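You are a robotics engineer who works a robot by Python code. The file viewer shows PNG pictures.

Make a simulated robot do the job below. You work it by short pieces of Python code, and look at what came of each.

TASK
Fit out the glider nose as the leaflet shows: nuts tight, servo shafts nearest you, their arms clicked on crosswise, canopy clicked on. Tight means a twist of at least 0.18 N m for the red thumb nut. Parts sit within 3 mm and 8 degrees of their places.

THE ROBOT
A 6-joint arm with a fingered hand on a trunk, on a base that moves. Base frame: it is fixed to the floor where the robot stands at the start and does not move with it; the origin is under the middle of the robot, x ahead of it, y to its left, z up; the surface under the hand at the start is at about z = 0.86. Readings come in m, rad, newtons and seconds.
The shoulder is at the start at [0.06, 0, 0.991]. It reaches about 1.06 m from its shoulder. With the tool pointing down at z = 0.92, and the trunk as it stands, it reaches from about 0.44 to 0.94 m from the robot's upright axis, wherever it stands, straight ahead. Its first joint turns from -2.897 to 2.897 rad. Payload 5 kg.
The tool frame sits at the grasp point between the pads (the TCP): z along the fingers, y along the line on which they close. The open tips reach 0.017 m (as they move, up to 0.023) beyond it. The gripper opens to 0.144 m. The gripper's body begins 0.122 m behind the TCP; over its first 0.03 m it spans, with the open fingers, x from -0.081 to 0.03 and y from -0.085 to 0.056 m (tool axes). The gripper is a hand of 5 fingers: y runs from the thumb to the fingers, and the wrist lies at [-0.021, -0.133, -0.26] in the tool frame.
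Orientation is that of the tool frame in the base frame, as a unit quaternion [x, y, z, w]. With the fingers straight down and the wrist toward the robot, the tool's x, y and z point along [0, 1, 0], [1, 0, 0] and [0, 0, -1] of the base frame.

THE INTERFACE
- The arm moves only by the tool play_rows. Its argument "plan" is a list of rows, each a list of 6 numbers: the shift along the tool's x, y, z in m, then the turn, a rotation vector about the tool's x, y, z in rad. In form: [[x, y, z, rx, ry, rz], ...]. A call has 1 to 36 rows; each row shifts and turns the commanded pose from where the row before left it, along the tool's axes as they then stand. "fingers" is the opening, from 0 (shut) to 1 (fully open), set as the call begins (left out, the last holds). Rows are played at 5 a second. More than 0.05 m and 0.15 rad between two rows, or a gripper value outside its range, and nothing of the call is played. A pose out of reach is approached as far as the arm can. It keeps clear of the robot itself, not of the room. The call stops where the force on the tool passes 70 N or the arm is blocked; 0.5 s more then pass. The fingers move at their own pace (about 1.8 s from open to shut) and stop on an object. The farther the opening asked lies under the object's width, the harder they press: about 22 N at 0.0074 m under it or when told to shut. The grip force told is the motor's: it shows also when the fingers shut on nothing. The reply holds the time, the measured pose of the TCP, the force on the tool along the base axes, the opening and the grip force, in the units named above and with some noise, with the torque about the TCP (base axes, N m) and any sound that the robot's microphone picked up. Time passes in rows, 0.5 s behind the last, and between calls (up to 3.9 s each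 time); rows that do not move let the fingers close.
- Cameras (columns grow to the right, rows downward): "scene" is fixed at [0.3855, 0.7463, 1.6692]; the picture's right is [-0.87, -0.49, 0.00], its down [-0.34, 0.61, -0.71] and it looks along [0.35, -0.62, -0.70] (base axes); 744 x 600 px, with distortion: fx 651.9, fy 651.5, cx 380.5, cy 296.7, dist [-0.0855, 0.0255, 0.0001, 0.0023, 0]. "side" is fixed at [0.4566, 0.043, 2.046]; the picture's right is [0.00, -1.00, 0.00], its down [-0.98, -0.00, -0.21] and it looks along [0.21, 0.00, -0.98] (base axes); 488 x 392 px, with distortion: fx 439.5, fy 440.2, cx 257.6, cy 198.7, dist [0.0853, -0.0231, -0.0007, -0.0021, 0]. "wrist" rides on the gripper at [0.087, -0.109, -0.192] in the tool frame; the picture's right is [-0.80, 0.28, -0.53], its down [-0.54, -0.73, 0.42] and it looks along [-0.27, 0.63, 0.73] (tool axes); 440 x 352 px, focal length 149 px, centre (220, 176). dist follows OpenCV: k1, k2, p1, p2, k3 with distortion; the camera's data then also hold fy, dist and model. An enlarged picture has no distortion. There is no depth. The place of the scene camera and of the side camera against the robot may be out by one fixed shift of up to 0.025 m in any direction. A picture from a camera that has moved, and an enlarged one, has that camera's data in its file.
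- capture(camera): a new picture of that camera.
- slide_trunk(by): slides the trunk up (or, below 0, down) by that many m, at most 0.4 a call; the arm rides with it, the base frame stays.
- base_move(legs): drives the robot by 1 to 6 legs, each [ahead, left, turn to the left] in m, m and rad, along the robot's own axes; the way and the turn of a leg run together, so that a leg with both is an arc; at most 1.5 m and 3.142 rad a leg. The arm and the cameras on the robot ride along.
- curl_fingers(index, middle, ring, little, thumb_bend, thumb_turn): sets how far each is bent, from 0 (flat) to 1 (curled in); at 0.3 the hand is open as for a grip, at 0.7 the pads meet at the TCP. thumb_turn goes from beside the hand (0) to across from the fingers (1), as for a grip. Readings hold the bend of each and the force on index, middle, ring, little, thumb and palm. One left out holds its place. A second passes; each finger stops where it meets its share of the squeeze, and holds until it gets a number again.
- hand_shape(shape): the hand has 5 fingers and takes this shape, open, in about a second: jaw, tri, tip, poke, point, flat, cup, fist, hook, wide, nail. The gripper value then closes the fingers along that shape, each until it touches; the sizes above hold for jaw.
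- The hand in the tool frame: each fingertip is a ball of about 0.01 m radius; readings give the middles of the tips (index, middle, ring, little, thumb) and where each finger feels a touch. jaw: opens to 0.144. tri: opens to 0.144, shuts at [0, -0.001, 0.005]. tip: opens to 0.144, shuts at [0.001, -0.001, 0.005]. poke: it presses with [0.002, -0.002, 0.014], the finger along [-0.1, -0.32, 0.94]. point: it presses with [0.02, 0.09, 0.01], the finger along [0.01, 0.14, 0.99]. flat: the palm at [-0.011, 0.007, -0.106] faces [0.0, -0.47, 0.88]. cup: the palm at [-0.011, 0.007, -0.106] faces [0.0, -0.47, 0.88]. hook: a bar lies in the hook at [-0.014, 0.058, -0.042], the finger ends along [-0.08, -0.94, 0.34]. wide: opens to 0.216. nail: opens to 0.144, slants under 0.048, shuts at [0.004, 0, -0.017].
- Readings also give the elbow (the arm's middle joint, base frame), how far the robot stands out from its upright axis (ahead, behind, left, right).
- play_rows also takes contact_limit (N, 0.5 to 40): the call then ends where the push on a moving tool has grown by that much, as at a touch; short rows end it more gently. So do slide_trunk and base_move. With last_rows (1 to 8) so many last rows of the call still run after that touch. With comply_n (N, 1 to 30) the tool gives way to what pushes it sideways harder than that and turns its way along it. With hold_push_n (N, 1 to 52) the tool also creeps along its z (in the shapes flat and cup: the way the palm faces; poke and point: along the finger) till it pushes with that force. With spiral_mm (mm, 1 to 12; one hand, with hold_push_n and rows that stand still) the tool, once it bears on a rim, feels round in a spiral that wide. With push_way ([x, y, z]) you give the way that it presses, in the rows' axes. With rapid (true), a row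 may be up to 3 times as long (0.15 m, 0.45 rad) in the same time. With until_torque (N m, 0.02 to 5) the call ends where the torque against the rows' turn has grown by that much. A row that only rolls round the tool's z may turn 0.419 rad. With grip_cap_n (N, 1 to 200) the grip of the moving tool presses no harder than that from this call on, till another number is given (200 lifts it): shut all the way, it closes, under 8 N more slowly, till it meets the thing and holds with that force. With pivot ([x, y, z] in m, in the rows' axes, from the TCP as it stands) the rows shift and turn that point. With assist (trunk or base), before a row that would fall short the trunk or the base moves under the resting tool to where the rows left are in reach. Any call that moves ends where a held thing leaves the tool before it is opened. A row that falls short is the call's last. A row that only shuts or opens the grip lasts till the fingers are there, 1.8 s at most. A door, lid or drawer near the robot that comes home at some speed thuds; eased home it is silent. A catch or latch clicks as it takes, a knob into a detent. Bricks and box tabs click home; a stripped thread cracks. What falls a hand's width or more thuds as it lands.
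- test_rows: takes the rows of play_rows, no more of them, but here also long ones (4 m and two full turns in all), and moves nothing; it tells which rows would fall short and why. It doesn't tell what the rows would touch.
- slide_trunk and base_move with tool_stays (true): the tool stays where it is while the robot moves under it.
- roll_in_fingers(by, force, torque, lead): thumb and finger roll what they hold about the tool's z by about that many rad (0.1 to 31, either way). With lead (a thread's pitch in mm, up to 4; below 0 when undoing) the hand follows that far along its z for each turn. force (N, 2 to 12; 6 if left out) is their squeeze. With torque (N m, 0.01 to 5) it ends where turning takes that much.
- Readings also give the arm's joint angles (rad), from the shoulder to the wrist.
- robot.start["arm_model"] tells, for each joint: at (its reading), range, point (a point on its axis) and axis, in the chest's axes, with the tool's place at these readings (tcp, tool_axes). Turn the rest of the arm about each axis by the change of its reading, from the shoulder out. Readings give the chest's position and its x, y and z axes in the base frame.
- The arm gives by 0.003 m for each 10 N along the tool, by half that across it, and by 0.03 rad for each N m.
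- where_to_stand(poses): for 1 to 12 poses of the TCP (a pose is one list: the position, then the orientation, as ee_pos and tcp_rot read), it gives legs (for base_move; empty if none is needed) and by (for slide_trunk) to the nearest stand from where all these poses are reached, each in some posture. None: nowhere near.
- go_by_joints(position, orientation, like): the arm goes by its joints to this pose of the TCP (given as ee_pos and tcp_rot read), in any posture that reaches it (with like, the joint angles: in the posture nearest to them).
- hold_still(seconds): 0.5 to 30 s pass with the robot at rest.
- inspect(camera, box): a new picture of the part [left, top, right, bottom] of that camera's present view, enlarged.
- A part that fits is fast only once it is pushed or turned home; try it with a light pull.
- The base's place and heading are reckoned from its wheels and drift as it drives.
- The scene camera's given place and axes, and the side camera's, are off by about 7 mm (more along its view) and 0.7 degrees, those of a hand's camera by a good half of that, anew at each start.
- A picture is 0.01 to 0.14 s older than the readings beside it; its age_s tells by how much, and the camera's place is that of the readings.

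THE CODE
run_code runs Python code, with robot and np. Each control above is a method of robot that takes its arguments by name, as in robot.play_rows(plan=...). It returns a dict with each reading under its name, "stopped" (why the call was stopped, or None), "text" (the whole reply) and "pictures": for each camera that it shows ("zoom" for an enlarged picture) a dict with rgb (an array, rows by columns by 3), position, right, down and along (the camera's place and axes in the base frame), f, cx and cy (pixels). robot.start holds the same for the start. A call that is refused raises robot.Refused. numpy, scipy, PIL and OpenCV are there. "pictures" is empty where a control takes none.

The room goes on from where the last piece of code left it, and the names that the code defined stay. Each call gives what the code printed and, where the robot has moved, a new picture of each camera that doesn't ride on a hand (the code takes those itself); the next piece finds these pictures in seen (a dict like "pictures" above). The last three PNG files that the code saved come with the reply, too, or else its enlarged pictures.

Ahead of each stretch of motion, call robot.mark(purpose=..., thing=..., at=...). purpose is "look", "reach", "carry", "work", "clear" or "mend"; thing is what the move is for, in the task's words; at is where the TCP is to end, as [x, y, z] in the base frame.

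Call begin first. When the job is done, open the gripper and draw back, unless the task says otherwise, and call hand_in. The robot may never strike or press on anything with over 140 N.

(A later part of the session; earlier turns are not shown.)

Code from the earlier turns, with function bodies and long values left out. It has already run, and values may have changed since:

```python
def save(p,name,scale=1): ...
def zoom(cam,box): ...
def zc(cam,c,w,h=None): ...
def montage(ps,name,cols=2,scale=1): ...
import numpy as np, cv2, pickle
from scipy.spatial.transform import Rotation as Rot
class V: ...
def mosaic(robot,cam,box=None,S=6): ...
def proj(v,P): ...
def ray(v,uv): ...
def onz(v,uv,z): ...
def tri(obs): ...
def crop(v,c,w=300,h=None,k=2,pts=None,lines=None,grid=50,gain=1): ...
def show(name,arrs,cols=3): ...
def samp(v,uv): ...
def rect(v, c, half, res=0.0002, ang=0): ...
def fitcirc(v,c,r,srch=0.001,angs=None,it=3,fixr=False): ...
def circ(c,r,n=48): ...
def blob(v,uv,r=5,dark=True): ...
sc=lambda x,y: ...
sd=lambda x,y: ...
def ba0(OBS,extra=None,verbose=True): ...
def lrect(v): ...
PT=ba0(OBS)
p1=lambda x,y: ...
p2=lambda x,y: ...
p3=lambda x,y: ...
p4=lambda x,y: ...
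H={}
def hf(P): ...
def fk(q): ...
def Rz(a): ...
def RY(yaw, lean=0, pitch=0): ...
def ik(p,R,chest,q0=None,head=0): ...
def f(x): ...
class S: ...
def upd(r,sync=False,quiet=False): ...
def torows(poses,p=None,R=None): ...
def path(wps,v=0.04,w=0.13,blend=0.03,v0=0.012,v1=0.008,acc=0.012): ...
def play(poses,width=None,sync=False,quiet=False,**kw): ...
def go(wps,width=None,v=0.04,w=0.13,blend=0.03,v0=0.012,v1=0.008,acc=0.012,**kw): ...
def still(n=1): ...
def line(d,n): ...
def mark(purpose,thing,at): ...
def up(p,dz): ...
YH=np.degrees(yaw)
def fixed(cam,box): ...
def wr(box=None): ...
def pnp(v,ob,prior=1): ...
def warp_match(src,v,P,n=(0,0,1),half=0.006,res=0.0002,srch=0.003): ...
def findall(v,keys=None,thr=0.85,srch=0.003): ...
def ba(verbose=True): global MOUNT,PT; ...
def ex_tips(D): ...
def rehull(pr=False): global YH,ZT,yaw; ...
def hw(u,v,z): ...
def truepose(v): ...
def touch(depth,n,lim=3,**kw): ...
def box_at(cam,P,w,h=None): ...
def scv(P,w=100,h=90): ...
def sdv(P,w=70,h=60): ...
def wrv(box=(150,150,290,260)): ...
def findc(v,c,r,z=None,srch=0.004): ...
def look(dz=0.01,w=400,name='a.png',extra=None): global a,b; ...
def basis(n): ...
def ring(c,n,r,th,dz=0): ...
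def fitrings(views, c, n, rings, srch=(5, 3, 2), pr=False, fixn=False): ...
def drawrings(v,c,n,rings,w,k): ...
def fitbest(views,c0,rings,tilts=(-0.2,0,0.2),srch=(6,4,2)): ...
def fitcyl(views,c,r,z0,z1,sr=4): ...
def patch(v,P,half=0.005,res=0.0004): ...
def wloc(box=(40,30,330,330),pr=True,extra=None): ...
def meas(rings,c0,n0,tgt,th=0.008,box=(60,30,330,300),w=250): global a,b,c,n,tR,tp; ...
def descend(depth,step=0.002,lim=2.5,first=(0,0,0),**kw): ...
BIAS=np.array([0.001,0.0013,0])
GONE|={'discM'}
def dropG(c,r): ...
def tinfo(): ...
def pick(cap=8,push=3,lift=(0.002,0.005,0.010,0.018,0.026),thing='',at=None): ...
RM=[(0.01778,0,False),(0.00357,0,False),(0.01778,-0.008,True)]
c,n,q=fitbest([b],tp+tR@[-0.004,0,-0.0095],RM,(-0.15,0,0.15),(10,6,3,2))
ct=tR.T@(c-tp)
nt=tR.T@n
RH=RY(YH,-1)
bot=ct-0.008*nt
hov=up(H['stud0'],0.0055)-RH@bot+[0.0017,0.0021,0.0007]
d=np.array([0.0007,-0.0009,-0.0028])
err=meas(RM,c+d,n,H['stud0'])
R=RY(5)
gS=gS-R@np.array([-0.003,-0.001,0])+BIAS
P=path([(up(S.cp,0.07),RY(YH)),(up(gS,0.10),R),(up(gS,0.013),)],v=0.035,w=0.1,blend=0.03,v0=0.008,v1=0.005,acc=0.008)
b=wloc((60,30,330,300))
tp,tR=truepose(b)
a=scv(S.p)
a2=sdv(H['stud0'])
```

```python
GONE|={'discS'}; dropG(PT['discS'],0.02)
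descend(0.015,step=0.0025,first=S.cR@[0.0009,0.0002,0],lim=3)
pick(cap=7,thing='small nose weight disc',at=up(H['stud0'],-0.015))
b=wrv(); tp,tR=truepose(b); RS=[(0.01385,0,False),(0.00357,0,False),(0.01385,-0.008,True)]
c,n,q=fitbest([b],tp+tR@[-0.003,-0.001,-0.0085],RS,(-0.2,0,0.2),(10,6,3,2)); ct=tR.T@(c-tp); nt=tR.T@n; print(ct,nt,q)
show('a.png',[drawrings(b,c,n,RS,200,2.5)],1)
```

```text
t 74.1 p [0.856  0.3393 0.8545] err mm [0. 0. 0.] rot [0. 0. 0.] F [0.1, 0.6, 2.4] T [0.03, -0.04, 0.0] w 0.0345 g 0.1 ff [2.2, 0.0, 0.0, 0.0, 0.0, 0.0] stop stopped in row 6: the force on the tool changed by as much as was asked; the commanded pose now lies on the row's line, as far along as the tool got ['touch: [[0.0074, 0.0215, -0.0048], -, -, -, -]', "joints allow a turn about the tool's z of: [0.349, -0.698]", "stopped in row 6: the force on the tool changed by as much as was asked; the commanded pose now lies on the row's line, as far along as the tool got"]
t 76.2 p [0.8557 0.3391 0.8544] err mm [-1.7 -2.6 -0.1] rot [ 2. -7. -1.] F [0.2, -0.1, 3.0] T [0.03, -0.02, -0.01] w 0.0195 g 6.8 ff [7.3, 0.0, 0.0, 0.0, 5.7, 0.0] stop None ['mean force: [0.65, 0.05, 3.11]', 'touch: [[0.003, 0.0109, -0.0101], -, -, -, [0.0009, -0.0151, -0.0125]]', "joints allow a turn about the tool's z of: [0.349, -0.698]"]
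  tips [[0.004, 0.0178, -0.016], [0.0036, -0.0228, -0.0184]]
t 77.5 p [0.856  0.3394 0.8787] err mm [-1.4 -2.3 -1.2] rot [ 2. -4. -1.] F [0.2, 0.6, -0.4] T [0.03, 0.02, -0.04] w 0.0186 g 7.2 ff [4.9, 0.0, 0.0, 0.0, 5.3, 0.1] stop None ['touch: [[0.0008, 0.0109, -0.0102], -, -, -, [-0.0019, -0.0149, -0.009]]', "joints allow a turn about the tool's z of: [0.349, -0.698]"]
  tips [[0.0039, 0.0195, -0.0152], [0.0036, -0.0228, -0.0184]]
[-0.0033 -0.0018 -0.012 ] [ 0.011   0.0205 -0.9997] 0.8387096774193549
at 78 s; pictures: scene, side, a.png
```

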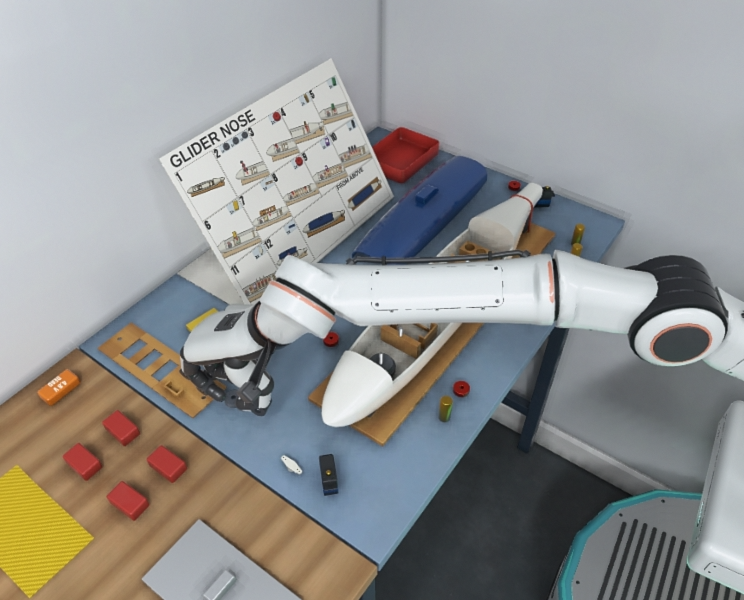

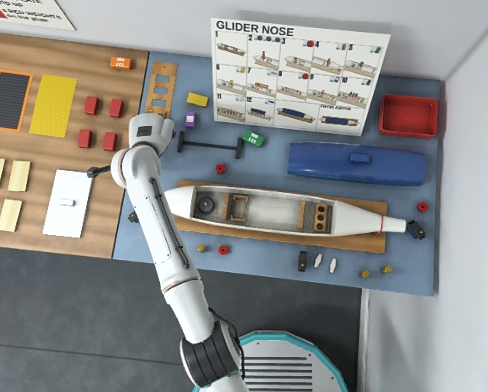

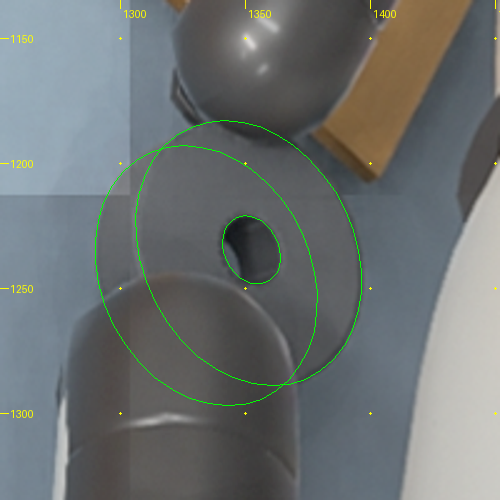

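```python
RH=RY(YH); bot=ct-0.008*nt; B0=np.array([0.0018,0.0016,0.0007])
hov=up(H['stud0'],0.004)-RH@bot+B0
go([(up(S.cp,0.095),RY(2)),(up(hov,0.05),RH),(hov,)],v=0.03,w=0.09,blend=0.025,v0=0.008,v1=0.004,acc=0.006)
err=meas(RS,hov+RH@ct-B0,RH@nt,H['stud0'],w=200)
```

```text
t 81.2 p [0.6941 0.1858 0.9301] err mm [-1.6 -2.8 -0.8] rot [0. 3. 1.] F [0.9, -0.4, 0.1] T [0.01, 0.0, -0.02] w 0.0186 g 6.4 ff [5.1, 0.1, 0.0, 0.0, 5.3, 0.0] stop None ['touch: [[-0.0012, 0.0105, -0.009], -, -, -, [-0.0015, -0.0148, -0.0069]]', "joints allow a turn about the tool's z of: [1.745, -0.349]"]
wloc n 37 good 33 med 0.29 dx [0.3 0.4 1.9 1.5 0.3 1.2] sd [0.07 0.21 0.16] tool-reading [0.4 0.4 0.2] tool-cmd [-1.3 -2.4 -0.6]
c [0.6917 0.1833 0.941 ] n [-0.1152  0.062   0.9914] q 0.82 tool [-0.0032 -0.0025 -0.0107] err mm [ 0.99 -1.02  2.81]
at 81 s; pictures: scene, side, a.png
```

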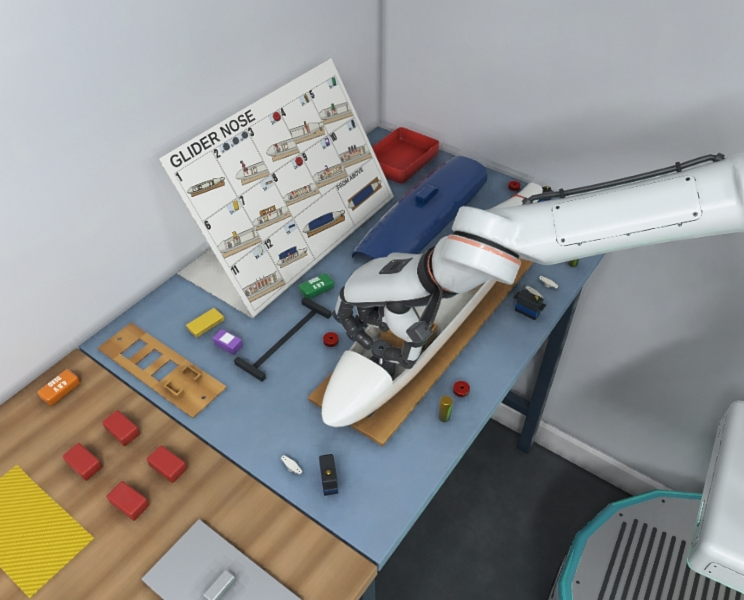

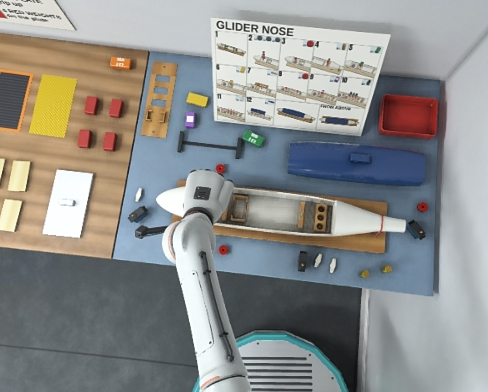

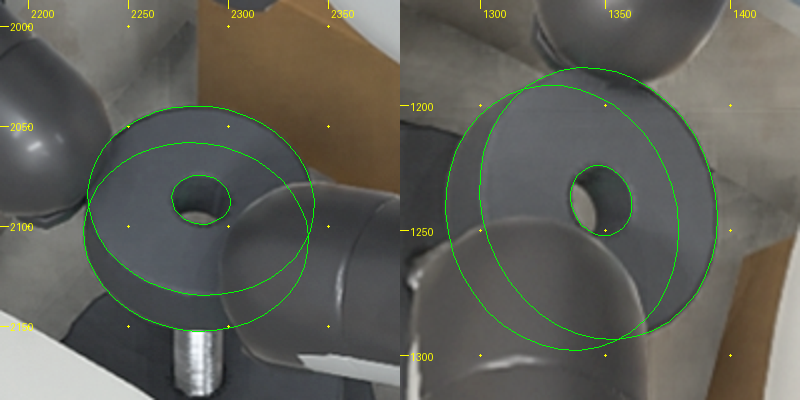

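```python
def about(P,rv,shift=(0,0,0),n_=3):
    P=np.asarray(P)+(S.cp-tp); out=[]
    for i in range(1,n_+1):
        Q=Rot.from_rotvec(np.array(rv)*i/n_).as_matrix(); out.append((P+Q@(S.cp-P)+np.array(shift)*i/n_,Q@S.cR))
    return out
rv=np.cross(n,[0,0,1])*0.75; d=np.array([-err[0],-err[1],-0.0005]); pb=c-0.008*n
play(about(pb,rv,d))
n2=Rot.from_rotvec(rv).apply(n)
err=meas(RS,pb+d+0.008*n2,n2,H['stud0'],w=200)
if np.hypot(err[0],err[1])<0.0008:
    descend(0.018,step=0.0025,first=(-err[0]*0.7,-err[1]*0.7,0),lim=3.2); look(0.005,name='b.png')
```

```text
t 82.1 p [0.6928 0.1874 0.9296] err mm [-1.7 -2.4 -0.8] rot [2. 3. 1.] F [-0.5, 0.3, 0.1] T [0.03, -0.01, 0.04] w 0.0182 g 7.0 ff [5.2, 0.0, 0.1, 0.0, 5.3, 0.0] stop None ['touch: [[0.0003, 0.0107, -0.0091], -, -, -, [-0.0024, -0.0135, -0.0069]]', "joints allow a turn about the tool's z of: [1.571, -2.094]"]
wloc n 31 good 31 med 0.28 dx [-1.4 -0.6 -0.  -0.9 -2.2 -1.1] sd [0.08 0.14 0.11] tool-reading [-0.3  0.7 -0.5] tool-cmd [-2.  -1.6 -1.3]
c [0.6916 0.1843 0.9389] n [0.0124 0.0394 0.9991] q 0.78 tool [-0.0035 -0.0014 -0.0099] err mm [-0.14  0.18  0.66]
t 84.2 p [0.6927 0.1865 0.9161] err mm [0. 0. 0.] rot [0. 0. 0.] F [1.1, 0.1, 0.6] T [-0.01, -0.03, 0.04] w 0.0182 g 6.9 ff [6.2, 0.1, 0.0, 0.1, 5.3, 0.0] stop stopped in row 8: the force on the tool changed by as much as was asked; the commanded pose now lies on the row's line, as far along as the tool got ['touch: [[-0.0003, 0.0113, -0.0083], -, -, -, [-0.0021, -0.0137, -0.0069]]', "joints allow a turn about the tool's z of: [1.571, -2.094]", "stopped in row 8: the force on the tool changed by as much as was asked; the commanded pose now lies on the row's line, as far along as the tool got"]
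at 84 s; pictures: scene, side, a.png, b.png
```

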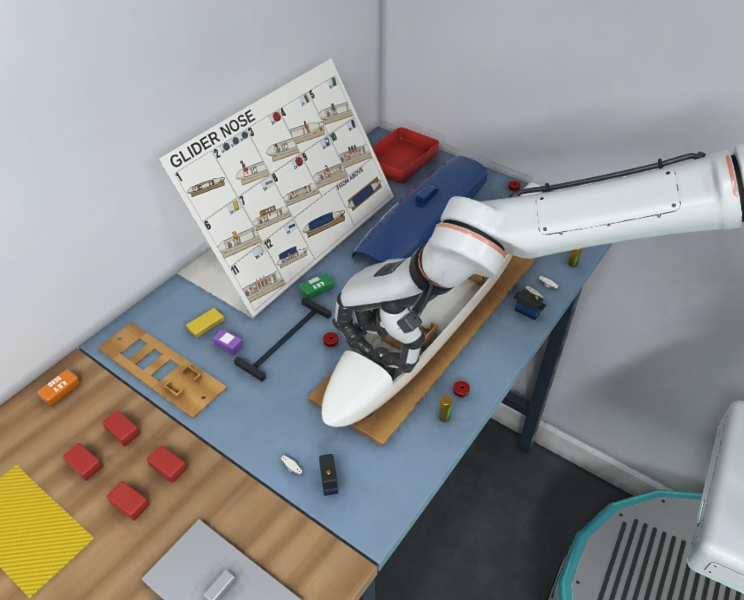

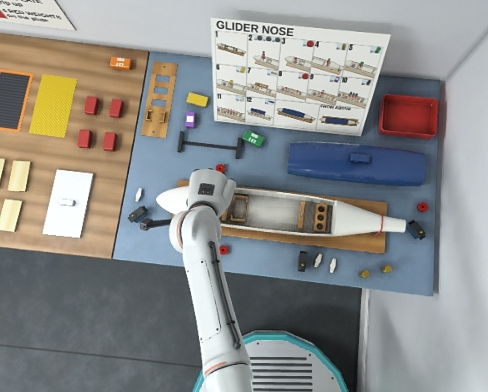

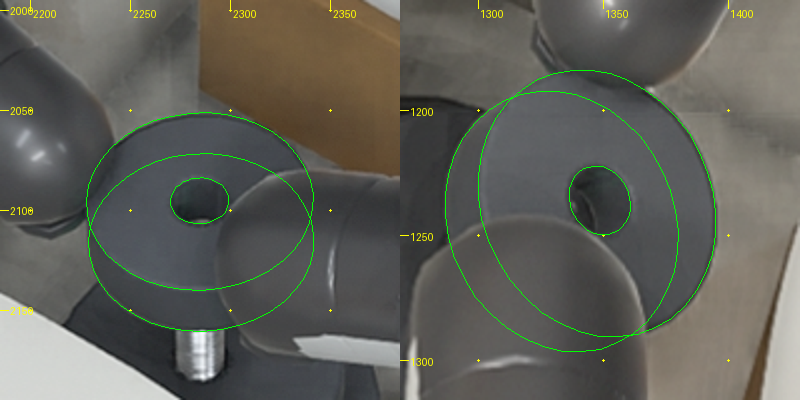

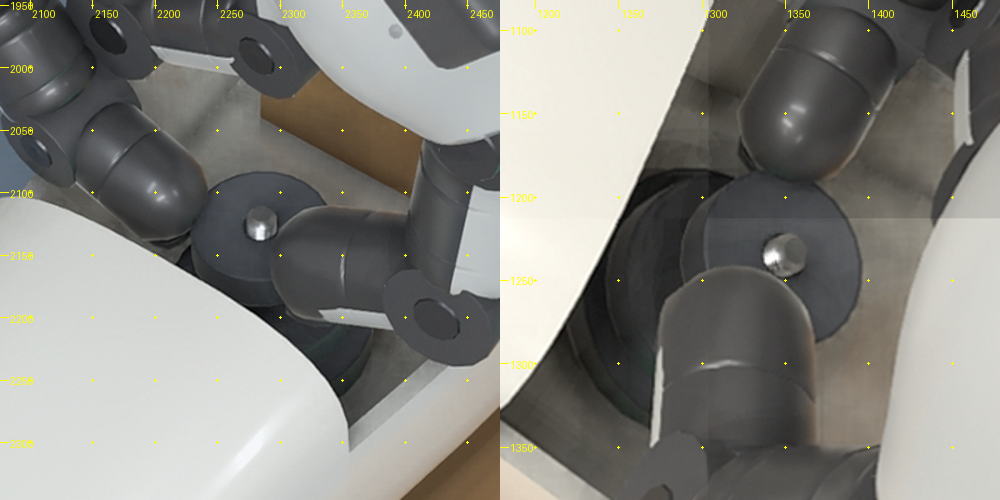

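```python
mark('clear','small nose weight disc',up(S.cp,0.08))
play([(up(S.cp,0.001),S.cR),(up(S.cp,0.002),S.cR),(up(S.cp,0.003),S.cR)],width=0.028)
R=RY(-48); gA=PT['nutA'].copy(); gA[2]=0.8775; gA=gA-R@np.array([0.0007,-0.001,0])+BIAS
mark('reach','red thumb nut',gA)
go([(up(S.cp,0.06),),(np.array([0.64,0.165,0.995]),RY(-20))],v=0.03,blend=0.03,v0=0.008,v1=0.012,acc=0.008)
upd(robot.hand_shape(shape='tip'),quiet=True)
go([(up(gA,0.10),R),(up(gA,0.017),)],width=0.034,v=0.022,w=0.09,blend=0.025,v0=0.008,v1=0.005,acc=0.006,grip_cap_n=200); tinfo()
b=wloc((60,30,330,300)); tp,tR=truepose(b); print(tR.T@(PT['nutA']-tp))
a=scv(S.p); a2=sdv(H['stud0'])
show('a.png',[crop(a,proj(a,S.p),600,k=0.75,gain=1.3),crop(b,proj(b,S.p),600,k=0.75,gain=1.3),crop(a2,proj(a2,H['stud0']),300,k=1.5,gain=1.3)],3)
```

```text
t 85.3 p [0.6927 0.187  0.9182] err mm [-1.9 -2.6 -0.9] rot [4. 2. 1.] F [-0.3, 0.3, -0.1] T [0.02, 0.0, 0.01] w 0.0271 g 0.0 ff [0.0, 0.0, 0.1, 0.0, 0.1, 0.1] stop None ["joints allow a turn about the tool's z of: [1.571, -2.094]"]
t 87.9 p [0.6398 0.1635 0.9946] err mm [-0.2 -1.5 -0.4] rot [-3. -2. -4.] F [0.0, 0.2, 0.9] T [-0.02, 0.02, 0.0] w 0.0278 g 0.0 ff [0.1, 0.1, 0.1, 0.0, 0.0, 0.0] stop None ["joints allow a turn about the tool's z of: [1.571, -2.618]"]
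t 92.6 p [0.5744 0.1365 0.8948] err mm [-2.2 -2.6  0.3] rot [ 1. -4. -1.] F [0.0, -0.2, 0.1] T [-0.02, 0.01, 0.01] w 0.0343 g 0.0 ff [0.0, 0.1, 0.0, 0.1, 0.0, 0.0] stop None ["joints allow a turn about the tool's z of: [2.793, -0.873]"]
  tips [[0.0006, 0.0263, 0.0057], [0.0, -0.028, 0.0039]]
wloc n 19 good 19 med 0.2 dx [-0.5 -1.3 -1.3  0.5 -1.1  2.4] sd [0.25 0.25 0.29] tool-reading [ 0.3  0.1 -1.4] tool-cmd [-1.9 -2.5 -1.1]
[ 0.002  -0.0014  0.023 ]
at 93 s; pictures: scene, side, a.png
```

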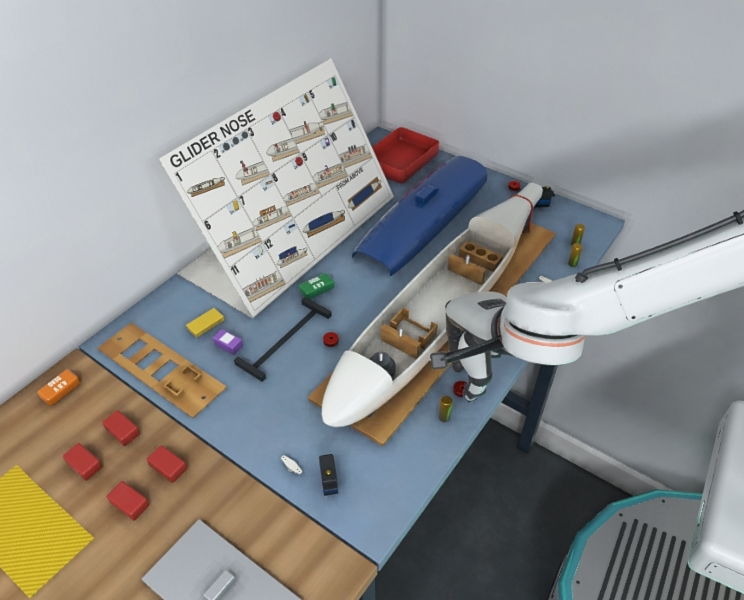

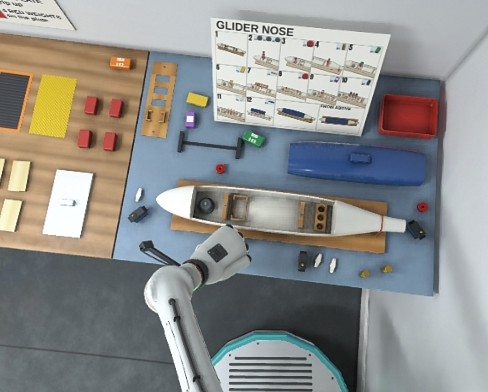

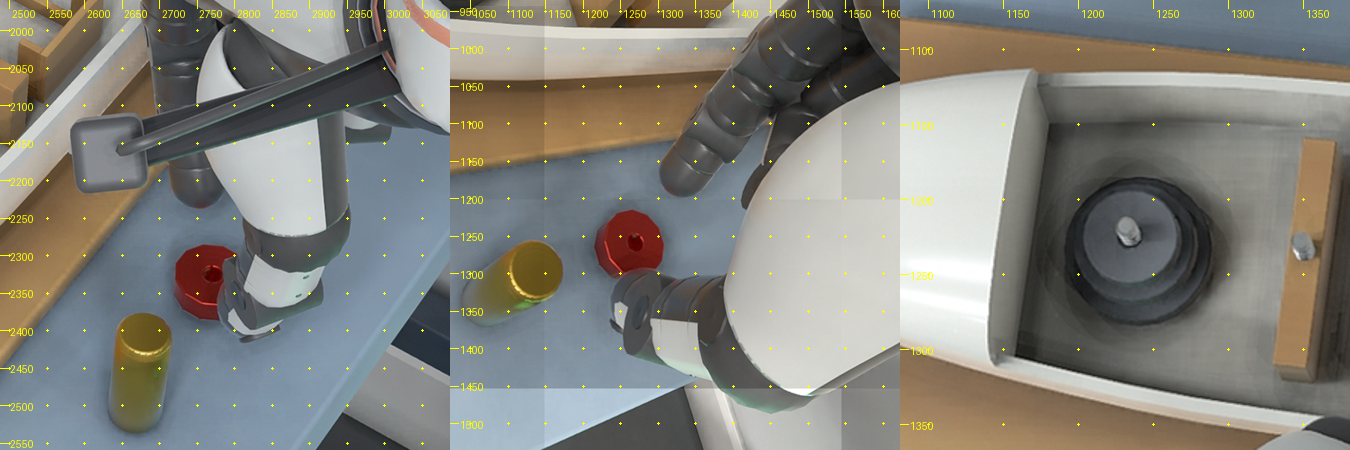

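```python
GONE|={'nutA'}; dropG(PT['nutA'],0.02)
descend(0.021,step=0.003,first=S.cR@[0.0012,-0.0003,0],lim=3)
pick(cap=8,push=2,thing='red thumb nut',at=up(H['stud0'],0.018))
b=wrv(); tp,tR=truepose(b); RN=[(0.01255,0,False),(0.0033,0,False),(0.01265,-0.012,True)]
c,n,q=fitbest([b],tp+tR@[0.0007,-0.001,0.007],RN,(-0.1,0,0.1),(10,6,3,2)); ct=tR.T@(c-tp); nt=tR.T@n; print(ct,nt,q)
show('a.png',[drawrings(b,c,n,RN,200,2.5)],1)
```

```text
t 94.7 p [0.5757 0.1388 0.8779] err mm [0. 0. 0.] rot [0. 0. 0.] F [-0.5, 0.0, 0.8] T [-0.04, 0.0, -0.04] w 0.0347 g 0.1 ff [0.5, 0.0, 0.0, 0.0, 0.1, 0.1] stop stopped in row 7: the force on the tool changed by as much as was asked; the commanded pose now lies on the row's line, as far along as the tool got ['touch: [[0.0055, 0.0286, 0.0183], -, -, -, -]', "joints allow a turn about the tool's z of: [2.793, -0.873]", "stopped in row 7: the force on the tool changed by as much as was asked; the commanded pose now lies on the row's line, as far along as the tool got"]
t 96.8 p [0.5752 0.1384 0.878 ] err mm [-2.1 -1.7  0.1] rot [ 0. -6. -1.] F [1.2, 0.3, 3.3] T [-0.03, -0.03, 0.0] w 0.0213 g 8.4 ff [8.8, 0.1, 0.0, 0.1, 6.8, 0.1] stop None ['mean force: [0.3, 0.03, 2.45]', 'touch: [[0.0025, 0.0129, 0.0079], -, -, -, [-0.001, -0.0133, 0.0063]]', "joints allow a turn about the tool's z of: [2.793, -0.873]"]
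  tips [[0.0009, 0.0187, 0.0061], [0.0003, -0.0215, 0.0036]]
t 98.2 p [0.5747 0.138  0.9046] err mm [-2.6 -2.1  1.1] rot [ 0. -6. -1.] F [0.6, 1.2, -0.1] T [-0.03, 0.04, 0.03] w 0.0212 g 7.7 ff [6.5, 0.0, 0.1, 0.1, 6.2, 0.0] stop None ['touch: [[0.0024, 0.0117, 0.0063], -, -, -, [-0.0014, -0.0129, 0.0067]]', "joints allow a turn about the tool's z of: [2.793, -0.873]"]
  tips [[0.0009, 0.0187, 0.0061], [0.0003, -0.0215, 0.0036]]
[ 0.0008 -0.0022  0.0047] [-0.0055  0.0172 -0.9998] 0.7831325301204819
at 98 s; pictures: scene, side, a.png
```

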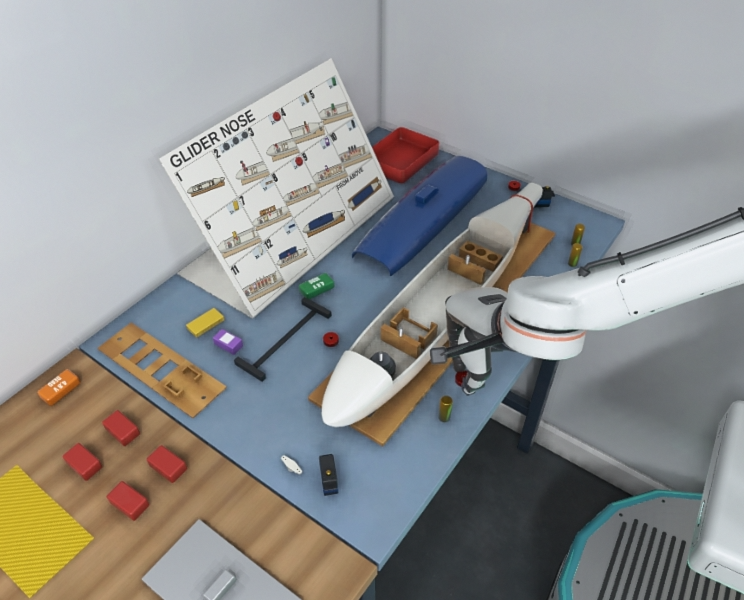

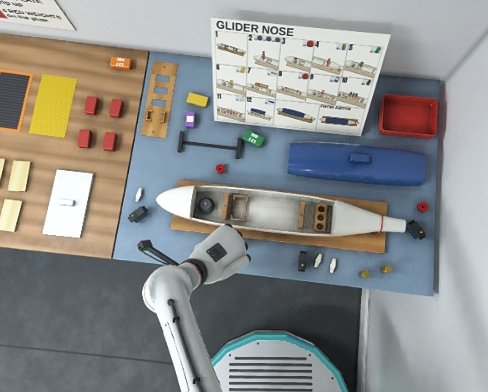

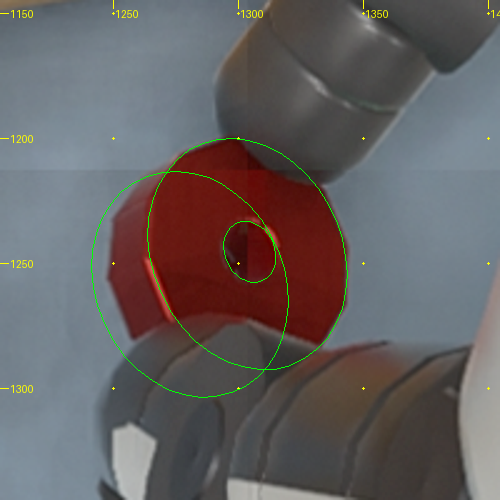

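```python
ct=np.array([0.0,-0.0008,0.0068]); bot=ct+[0,0,0.012]; RH=RY(YH)
RN=[(0.0124,0,False),(0.0033,0,False),(0.0126,-0.009,True)]
hov=up(H['stud0'],0.004)-RH@bot+B0
go([(up(S.cp,0.09),RY(-40)),(up(hov,0.04),RH),(hov,)],v=0.03,w=0.1,blend=0.025,v0=0.008,v1=0.004,acc=0.006)
err=meas(RN,hov+RH@ct-B0,np.array([0,0,1.]),H['stud0'],th=0.012,w=200)
```

```text
t 101.5 p [0.6917 0.1831 0.9534] err mm [-2.5 -2.2 -0.4] rot [ 0.  0. -5.] F [0.2, 0.5, -0.1] T [-0.01, 0.01, -0.02] w 0.0195 g 8.3 ff [6.7, 0.1, 0.0, 0.0, 6.3, 0.0] stop None ['touch: [[0.0022, 0.0108, 0.0057], -, -, -, [-0.0007, -0.0126, 0.0068]]', "joints allow a turn about the tool's z of: [1.745, -2.269]"]
wloc n 43 good 40 med 0.29 dx [ 0.  -0.2  0.8 -0.8  1.   0.7] sd [0.07 0.18 0.14] tool-reading [ 0.4 -0.3 -0.5] tool-cmd [-2.1 -2.6 -0.9]
c [0.6911 0.1834 0.9462] n [-0.0138  0.005   0.9999] q 0.57 tool [ 0.0005 -0.001   0.0067] err mm [-0.32 -0.49  3.92]
at 102 s; pictures: scene, side, a.png
```

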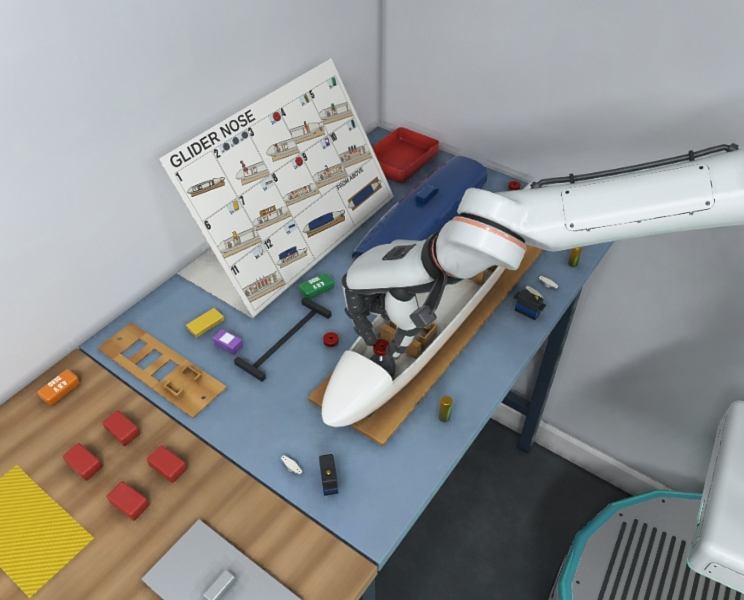

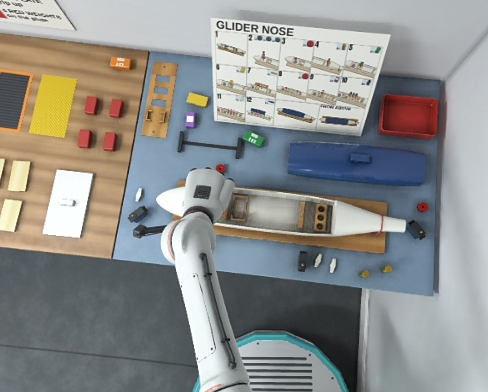

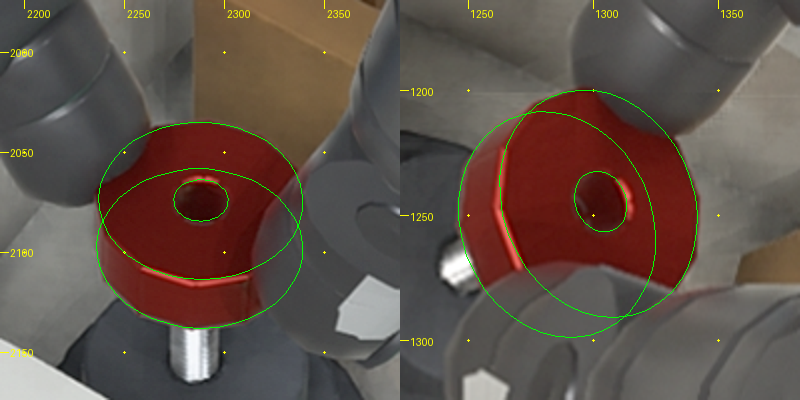

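```python
descend(0.012,step=0.0012,first=(0.0003,0.0006,0),lim=3); tinfo()
err=meas(RN,up(c,S.p[2]-0.9534),n,H['stud0'],th=0.012,w=200)
```

```text
t 104.2 p [0.692  0.184  0.9409] err mm [-2.5 -1.9 -0.9] rot [ 0.  0. -5.] F [-1.6, -1.2, 0.8] T [0.01, 0.06, -0.01] w 0.0186 g 8.1 ff [6.0, 0.0, 0.0, 0.0, 7.4, 0.1] stop None ['touch: [[0.0011, 0.011, 0.0074], -, -, -, [-0.0006, -0.0131, 0.0065]]', "joints allow a turn about the tool's z of: [1.745, -2.269]"]
  tips [[0.0009, 0.0187, 0.0061], [0.0011, -0.0212, 0.0045]]
wloc n 44 good 39 med 0.27 dx [-1.   0.6  0.7  0.3 -0.   0.1] sd [0.07 0.16 0.13] tool-reading [ 0.3 -0.5 -0.7] tool-cmd [-2.2 -2.5 -1.5]
c [0.6914 0.1843 0.9324] n [-0.0227  0.0254  0.9994] q 0.71 tool [ 0.0007 -0.0009  0.0078] err mm [ 0.11  0.16 -9.82]
at 104 s; pictures: scene, side, a.png
```

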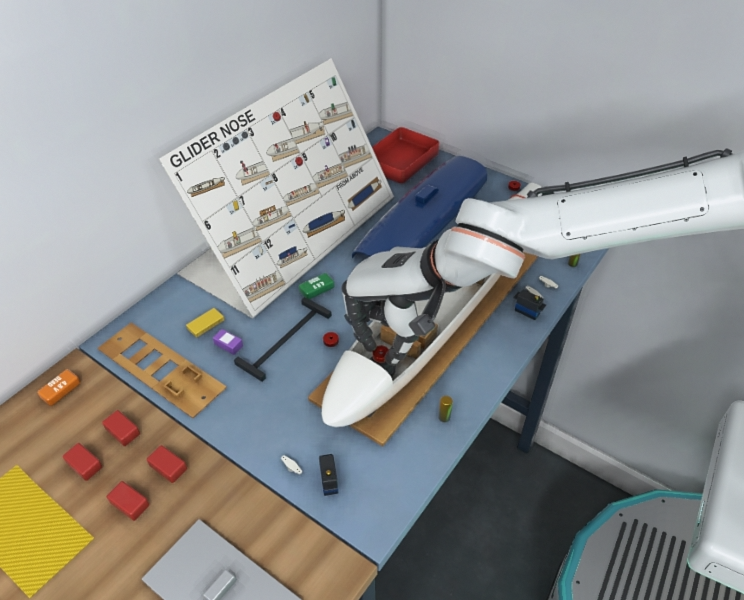

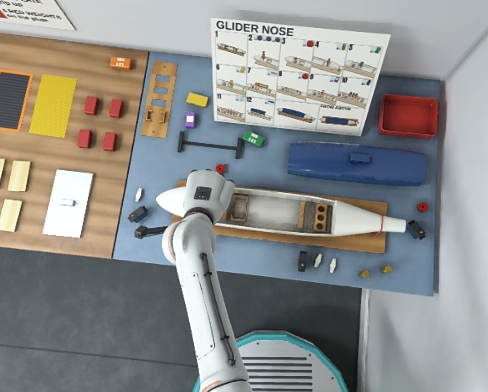

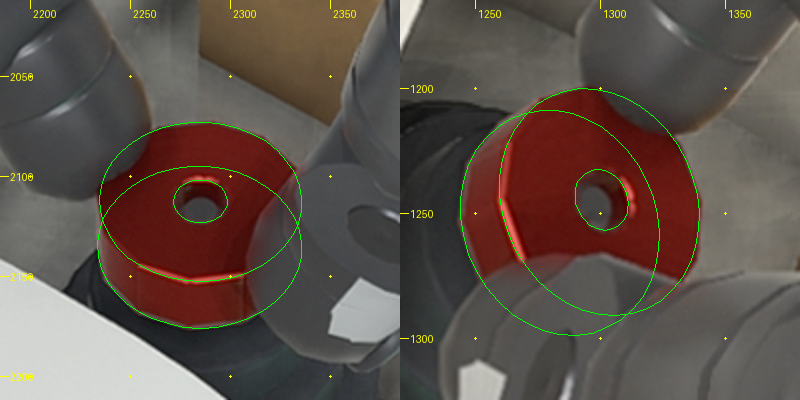

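```python
mark('work','red thumb nut',up(S.cp,-0.004))
descend(0.005,step=0.001,first=(0,0,0),lim=3); tinfo()
err=meas(RN,up(c,S.p[2]-0.9409),n,H['stud0'],th=0.012,w=200)
```

```text
t 105.5 p [0.6921 0.1843 0.9404] err mm [0. 0. 0.] rot [0. 0. 0.] F [-1.6, -2.5, 1.7] T [-0.01, 0.07, -0.03] w 0.0197 g 8.5 ff [6.5, 0.0, 0.0, 0.0, 8.0, 0.0] stop stopped in row 4: the force on the tool changed by as much as was asked; the commanded pose now lies on the row's line, as far along as the tool got ['touch: [[0.0018, 0.0108, 0.0061], -, -, -, [0.0001, -0.013, 0.0058]]', "joints allow a turn about the tool's z of: [1.745, -2.269]", "stopped in row 4: the force on the tool changed by as much as was asked; the commanded pose now lies on the row's line, as far along as the tool got"]
  tips [[0.0009, 0.0187, 0.0061], [0.0011, -0.0212, 0.0045]]
wloc n 44 good 38 med 0.3 dx [-1.   0.6  0.7  0.5  0.   0.1] sd [0.07 0.17 0.13] tool-reading [ 0.2 -0.5 -0.7] tool-cmd [-2.2 -2.1 -0.7]
c [0.6913 0.1844 0.9327] n [-0.0233  0.0215  0.9995] q 0.69 tool [ 0.0004 -0.001   0.007 ] err mm [ 0.02  0.32 -9.58]
at 105 s; pictures: scene, side, a.png
```

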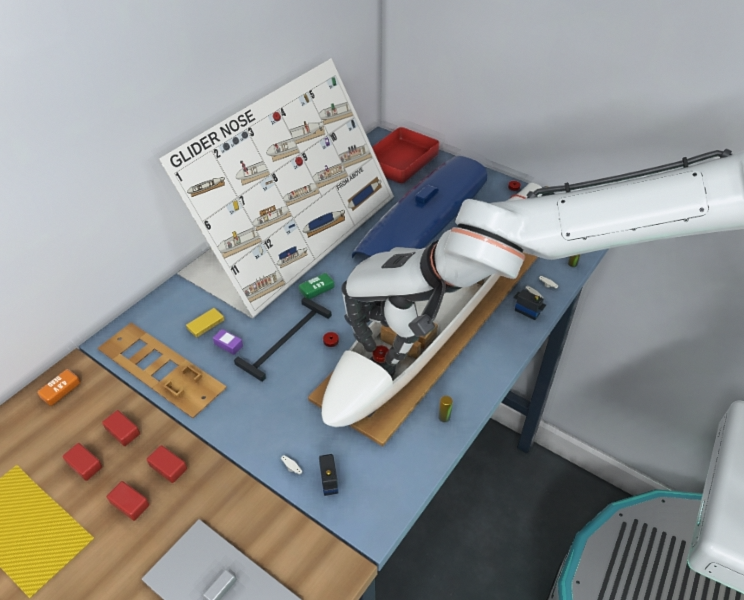

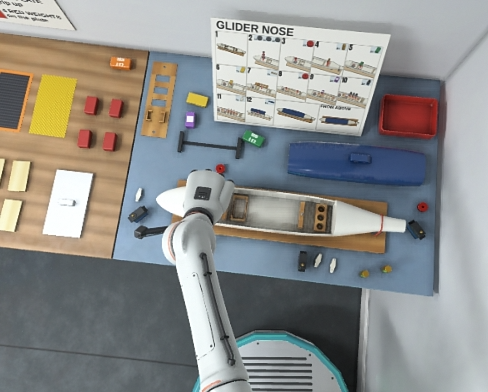

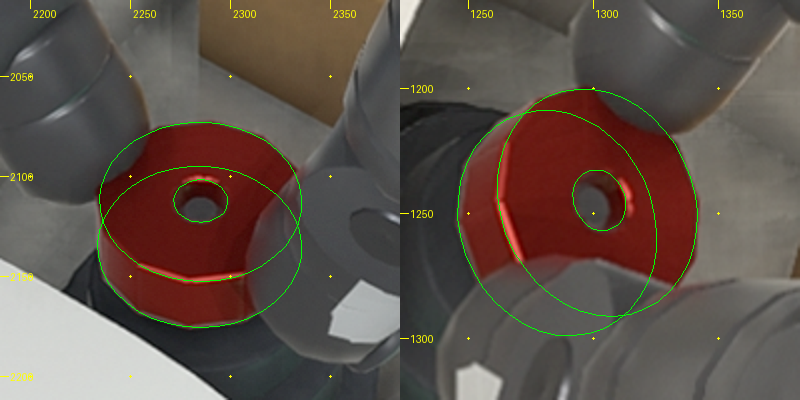

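```python
q=S.cp+[-0.0003,-0.0005,-0.006]
play(still(1)+[(S.cp+(q-S.cp)*0.5,S.cR),(q,S.cR)],width=0.029,grip_cap_n=200); tinfo()
r=robot.roll_in_fingers(by=6.28,lead=1.0,torque=0.22,force=6); upd(r); tinfo()
err=meas(RN,c,n,H['stud0'],th=0.012,w=200)
```

```text
t 107.5 p [0.6931 0.183  0.9327] err mm [-1.1 -2.4 -1.7] rot [ 1. -1. -5.] F [-0.5, 0.0, 0.1] T [0.02, -0.01, 0.01] w 0.0277 g 0.0 ff [0.0, 0.1, 0.0, 0.0, 0.1, 0.1] stop None ["joints allow a turn about the tool's z of: [1.745, -0.349]"]
  tips [[-0.0004, 0.0255, 0.0056], [0.0016, -0.0246, 0.0043]]
t 128.2 p [0.6933 0.1829 0.9322] err mm [-0.9 -2.5 -2.2] rot [ 1. -1. -5.] F [0.1, -0.5, -0.1] T [-0.02, -0.02, 0.01] w 0.0286 g 0.1 ff [0.0, 0.0, 0.1, 0.0, 0.0, 0.0] stop None ['mean force: [-0.64, 0.01, 0.16]', 'fingers rolled: 6.266', 'strokes: 9']
  tips [[0.0068, 0.0228, 0.0051], [-0.0073, -0.0244, 0.0039]]
wloc n 39 good 37 med 0.33 dx [-0.3 -0.8  0.7 -1.9  0.8  1. ] sd [0.07 0.19 0.15] tool-reading [-0.6  0.8  0.5] tool-cmd [-1.5 -1.8 -1.7]
c [0.6913 0.1845 0.9313] n [-0.0135  0.0148  0.9998] q 0.64 tool [ 0.0007 -0.0015  0.0013] err mm [ -0.16   0.52 -10.91]
at 128 s; pictures: scene, side, a.png
```

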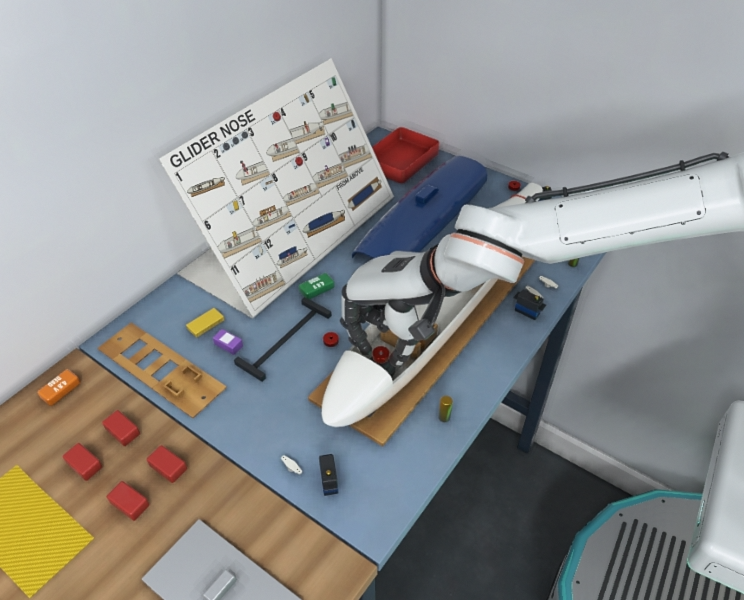

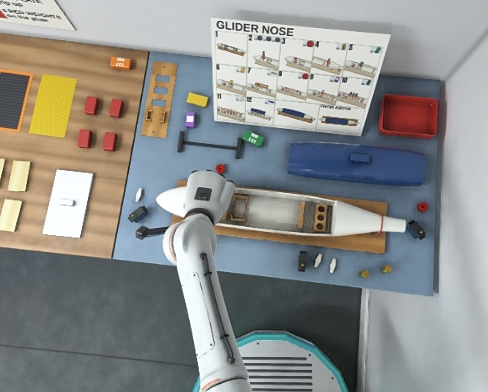

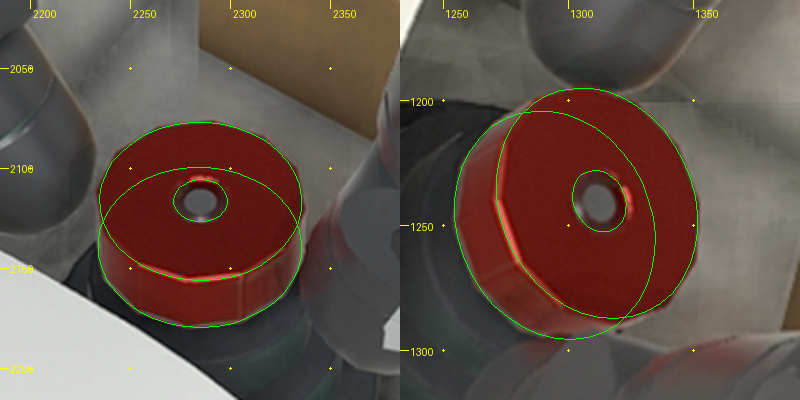

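```python
S.cp[2]=0.9334
r=robot.roll_in_fingers(by=25,lead=1.1,torque=0.25,force=8); upd(r); tinfo()
err=meas(RN,up(c,-0.003),n,H['stud0'],th=0.012,w=200)
```

```text
t 205.1 p [0.6823 0.1657 0.9445] err mm [-11.9 -19.7  11.1] rot [ 0.  6. 83.] F [-0.6, 0.0, 0.8] T [0.03, -0.03, 0.02] w 0.0 g 9.1 ff [0.1, 0.0, 0.0, 0.0, 0.0, 0.1] stop the grip shut on nothing ['mean force: [-0.04, -0.65, 0.6]', 'fingers rolled: 13.474', 'strokes: 17', 'stopped: the grip shut on nothing']
  tips [[0.0026, 0.0063, 0.0061], [-0.0009, -0.0099, 0.0049]]
wloc n 40 good 37 med 0.28 dx [-0.5 -0.9  1.2  0.5  0.7  1. ] sd [0.07 0.19 0.12] tool-reading [-0.6 -0.  -1.6] tool-cmd [-12.5 -19.8   9.5]
c [0.6913 0.1842 0.9287] n [-0.0011 -0.0051  1.    ] q 0.52 tool [0.0188 0.0093 0.0141] err mm [ -0.29   0.49 -13.53]
at 205 s; pictures: scene, side, a.png
```

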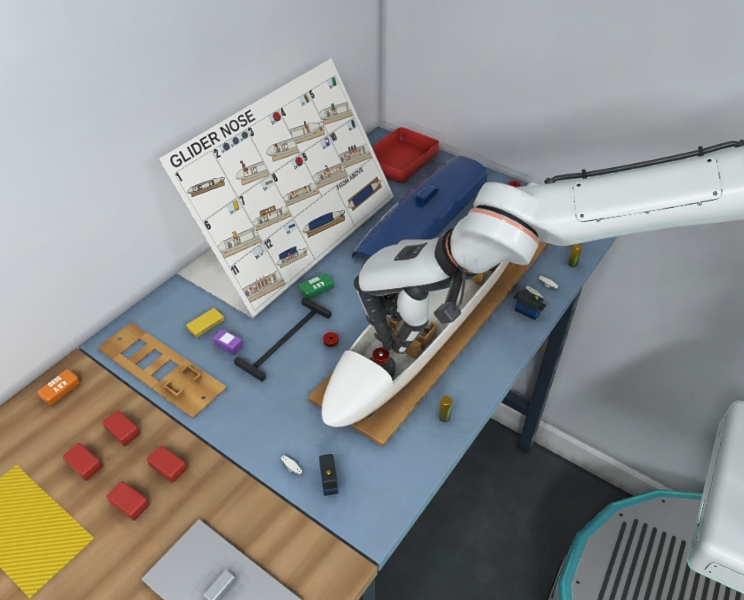

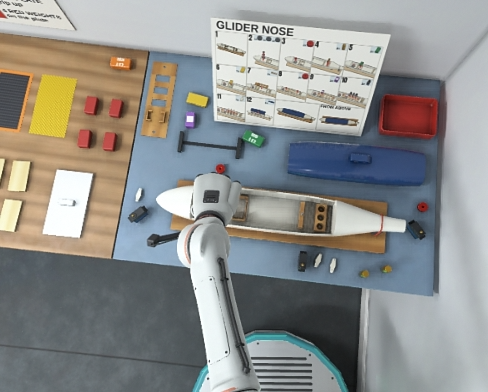

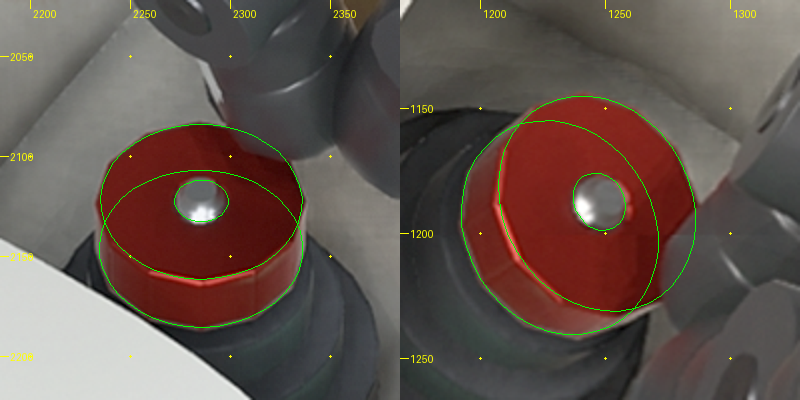

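```python
S.cp=S.p+[0.0015,0.002,0.001]; S.cR=S.R.copy()
R=RY(YH+12); NUTC=np.array([0.0007,-0.001,0])
gN=np.array([0.6914,0.1841,0.9302])-R@NUTC+B0
mark('mend','red thumb nut',gN)
play([(up(S.cp,0.004),S.cR),(up(S.cp,0.008),S.cR)]+path([(up(S.cp,0.008),),(up(gN,0.022),R),(up(gN,0.012),)],v=0.008,w=0.05,blend=0.006,v0=0.004,v1=0.004)[2:],width=0.034,grip_cap_n=200)
b=wloc((60,30,330,300)); tp,tR=truepose(b); d=tR.T@(np.array([0.6914,0.1841,0.9287])-tp); print(d)
a=scv(S.p); show('a.png',[crop(a,proj(a,S.p),400,k=1,gain=1.3),crop(b,proj(b,S.p),400,k=1,gain=1.3)],2)
```

```text
t 206.9 p [0.6928 0.1817 0.9406] err mm [-1.5 -3.4 -2.3] rot [-4. -2.  1.] F [0.4, -0.1, 0.6] T [-0.02, -0.03, 0.06] w 0.0356 g 0.1 ff [0.1, 0.0, 0.1, 0.0, 0.1, 0.0] stop None ["joints allow a turn about the tool's z of: [1.92, -2.094]"]
wloc n 26 good 25 med 0.27 dx [-0.1 -0.3  1.4  0.4  0.9 -0.6] sd [0.1  0.3  0.22] tool-reading [-0.5  1.6 -0.8] tool-cmd [-1.9 -1.8 -3.1]
[ 0.0009 -0.0008  0.0111]
at 207 s; pictures: scene, side, a.png
```

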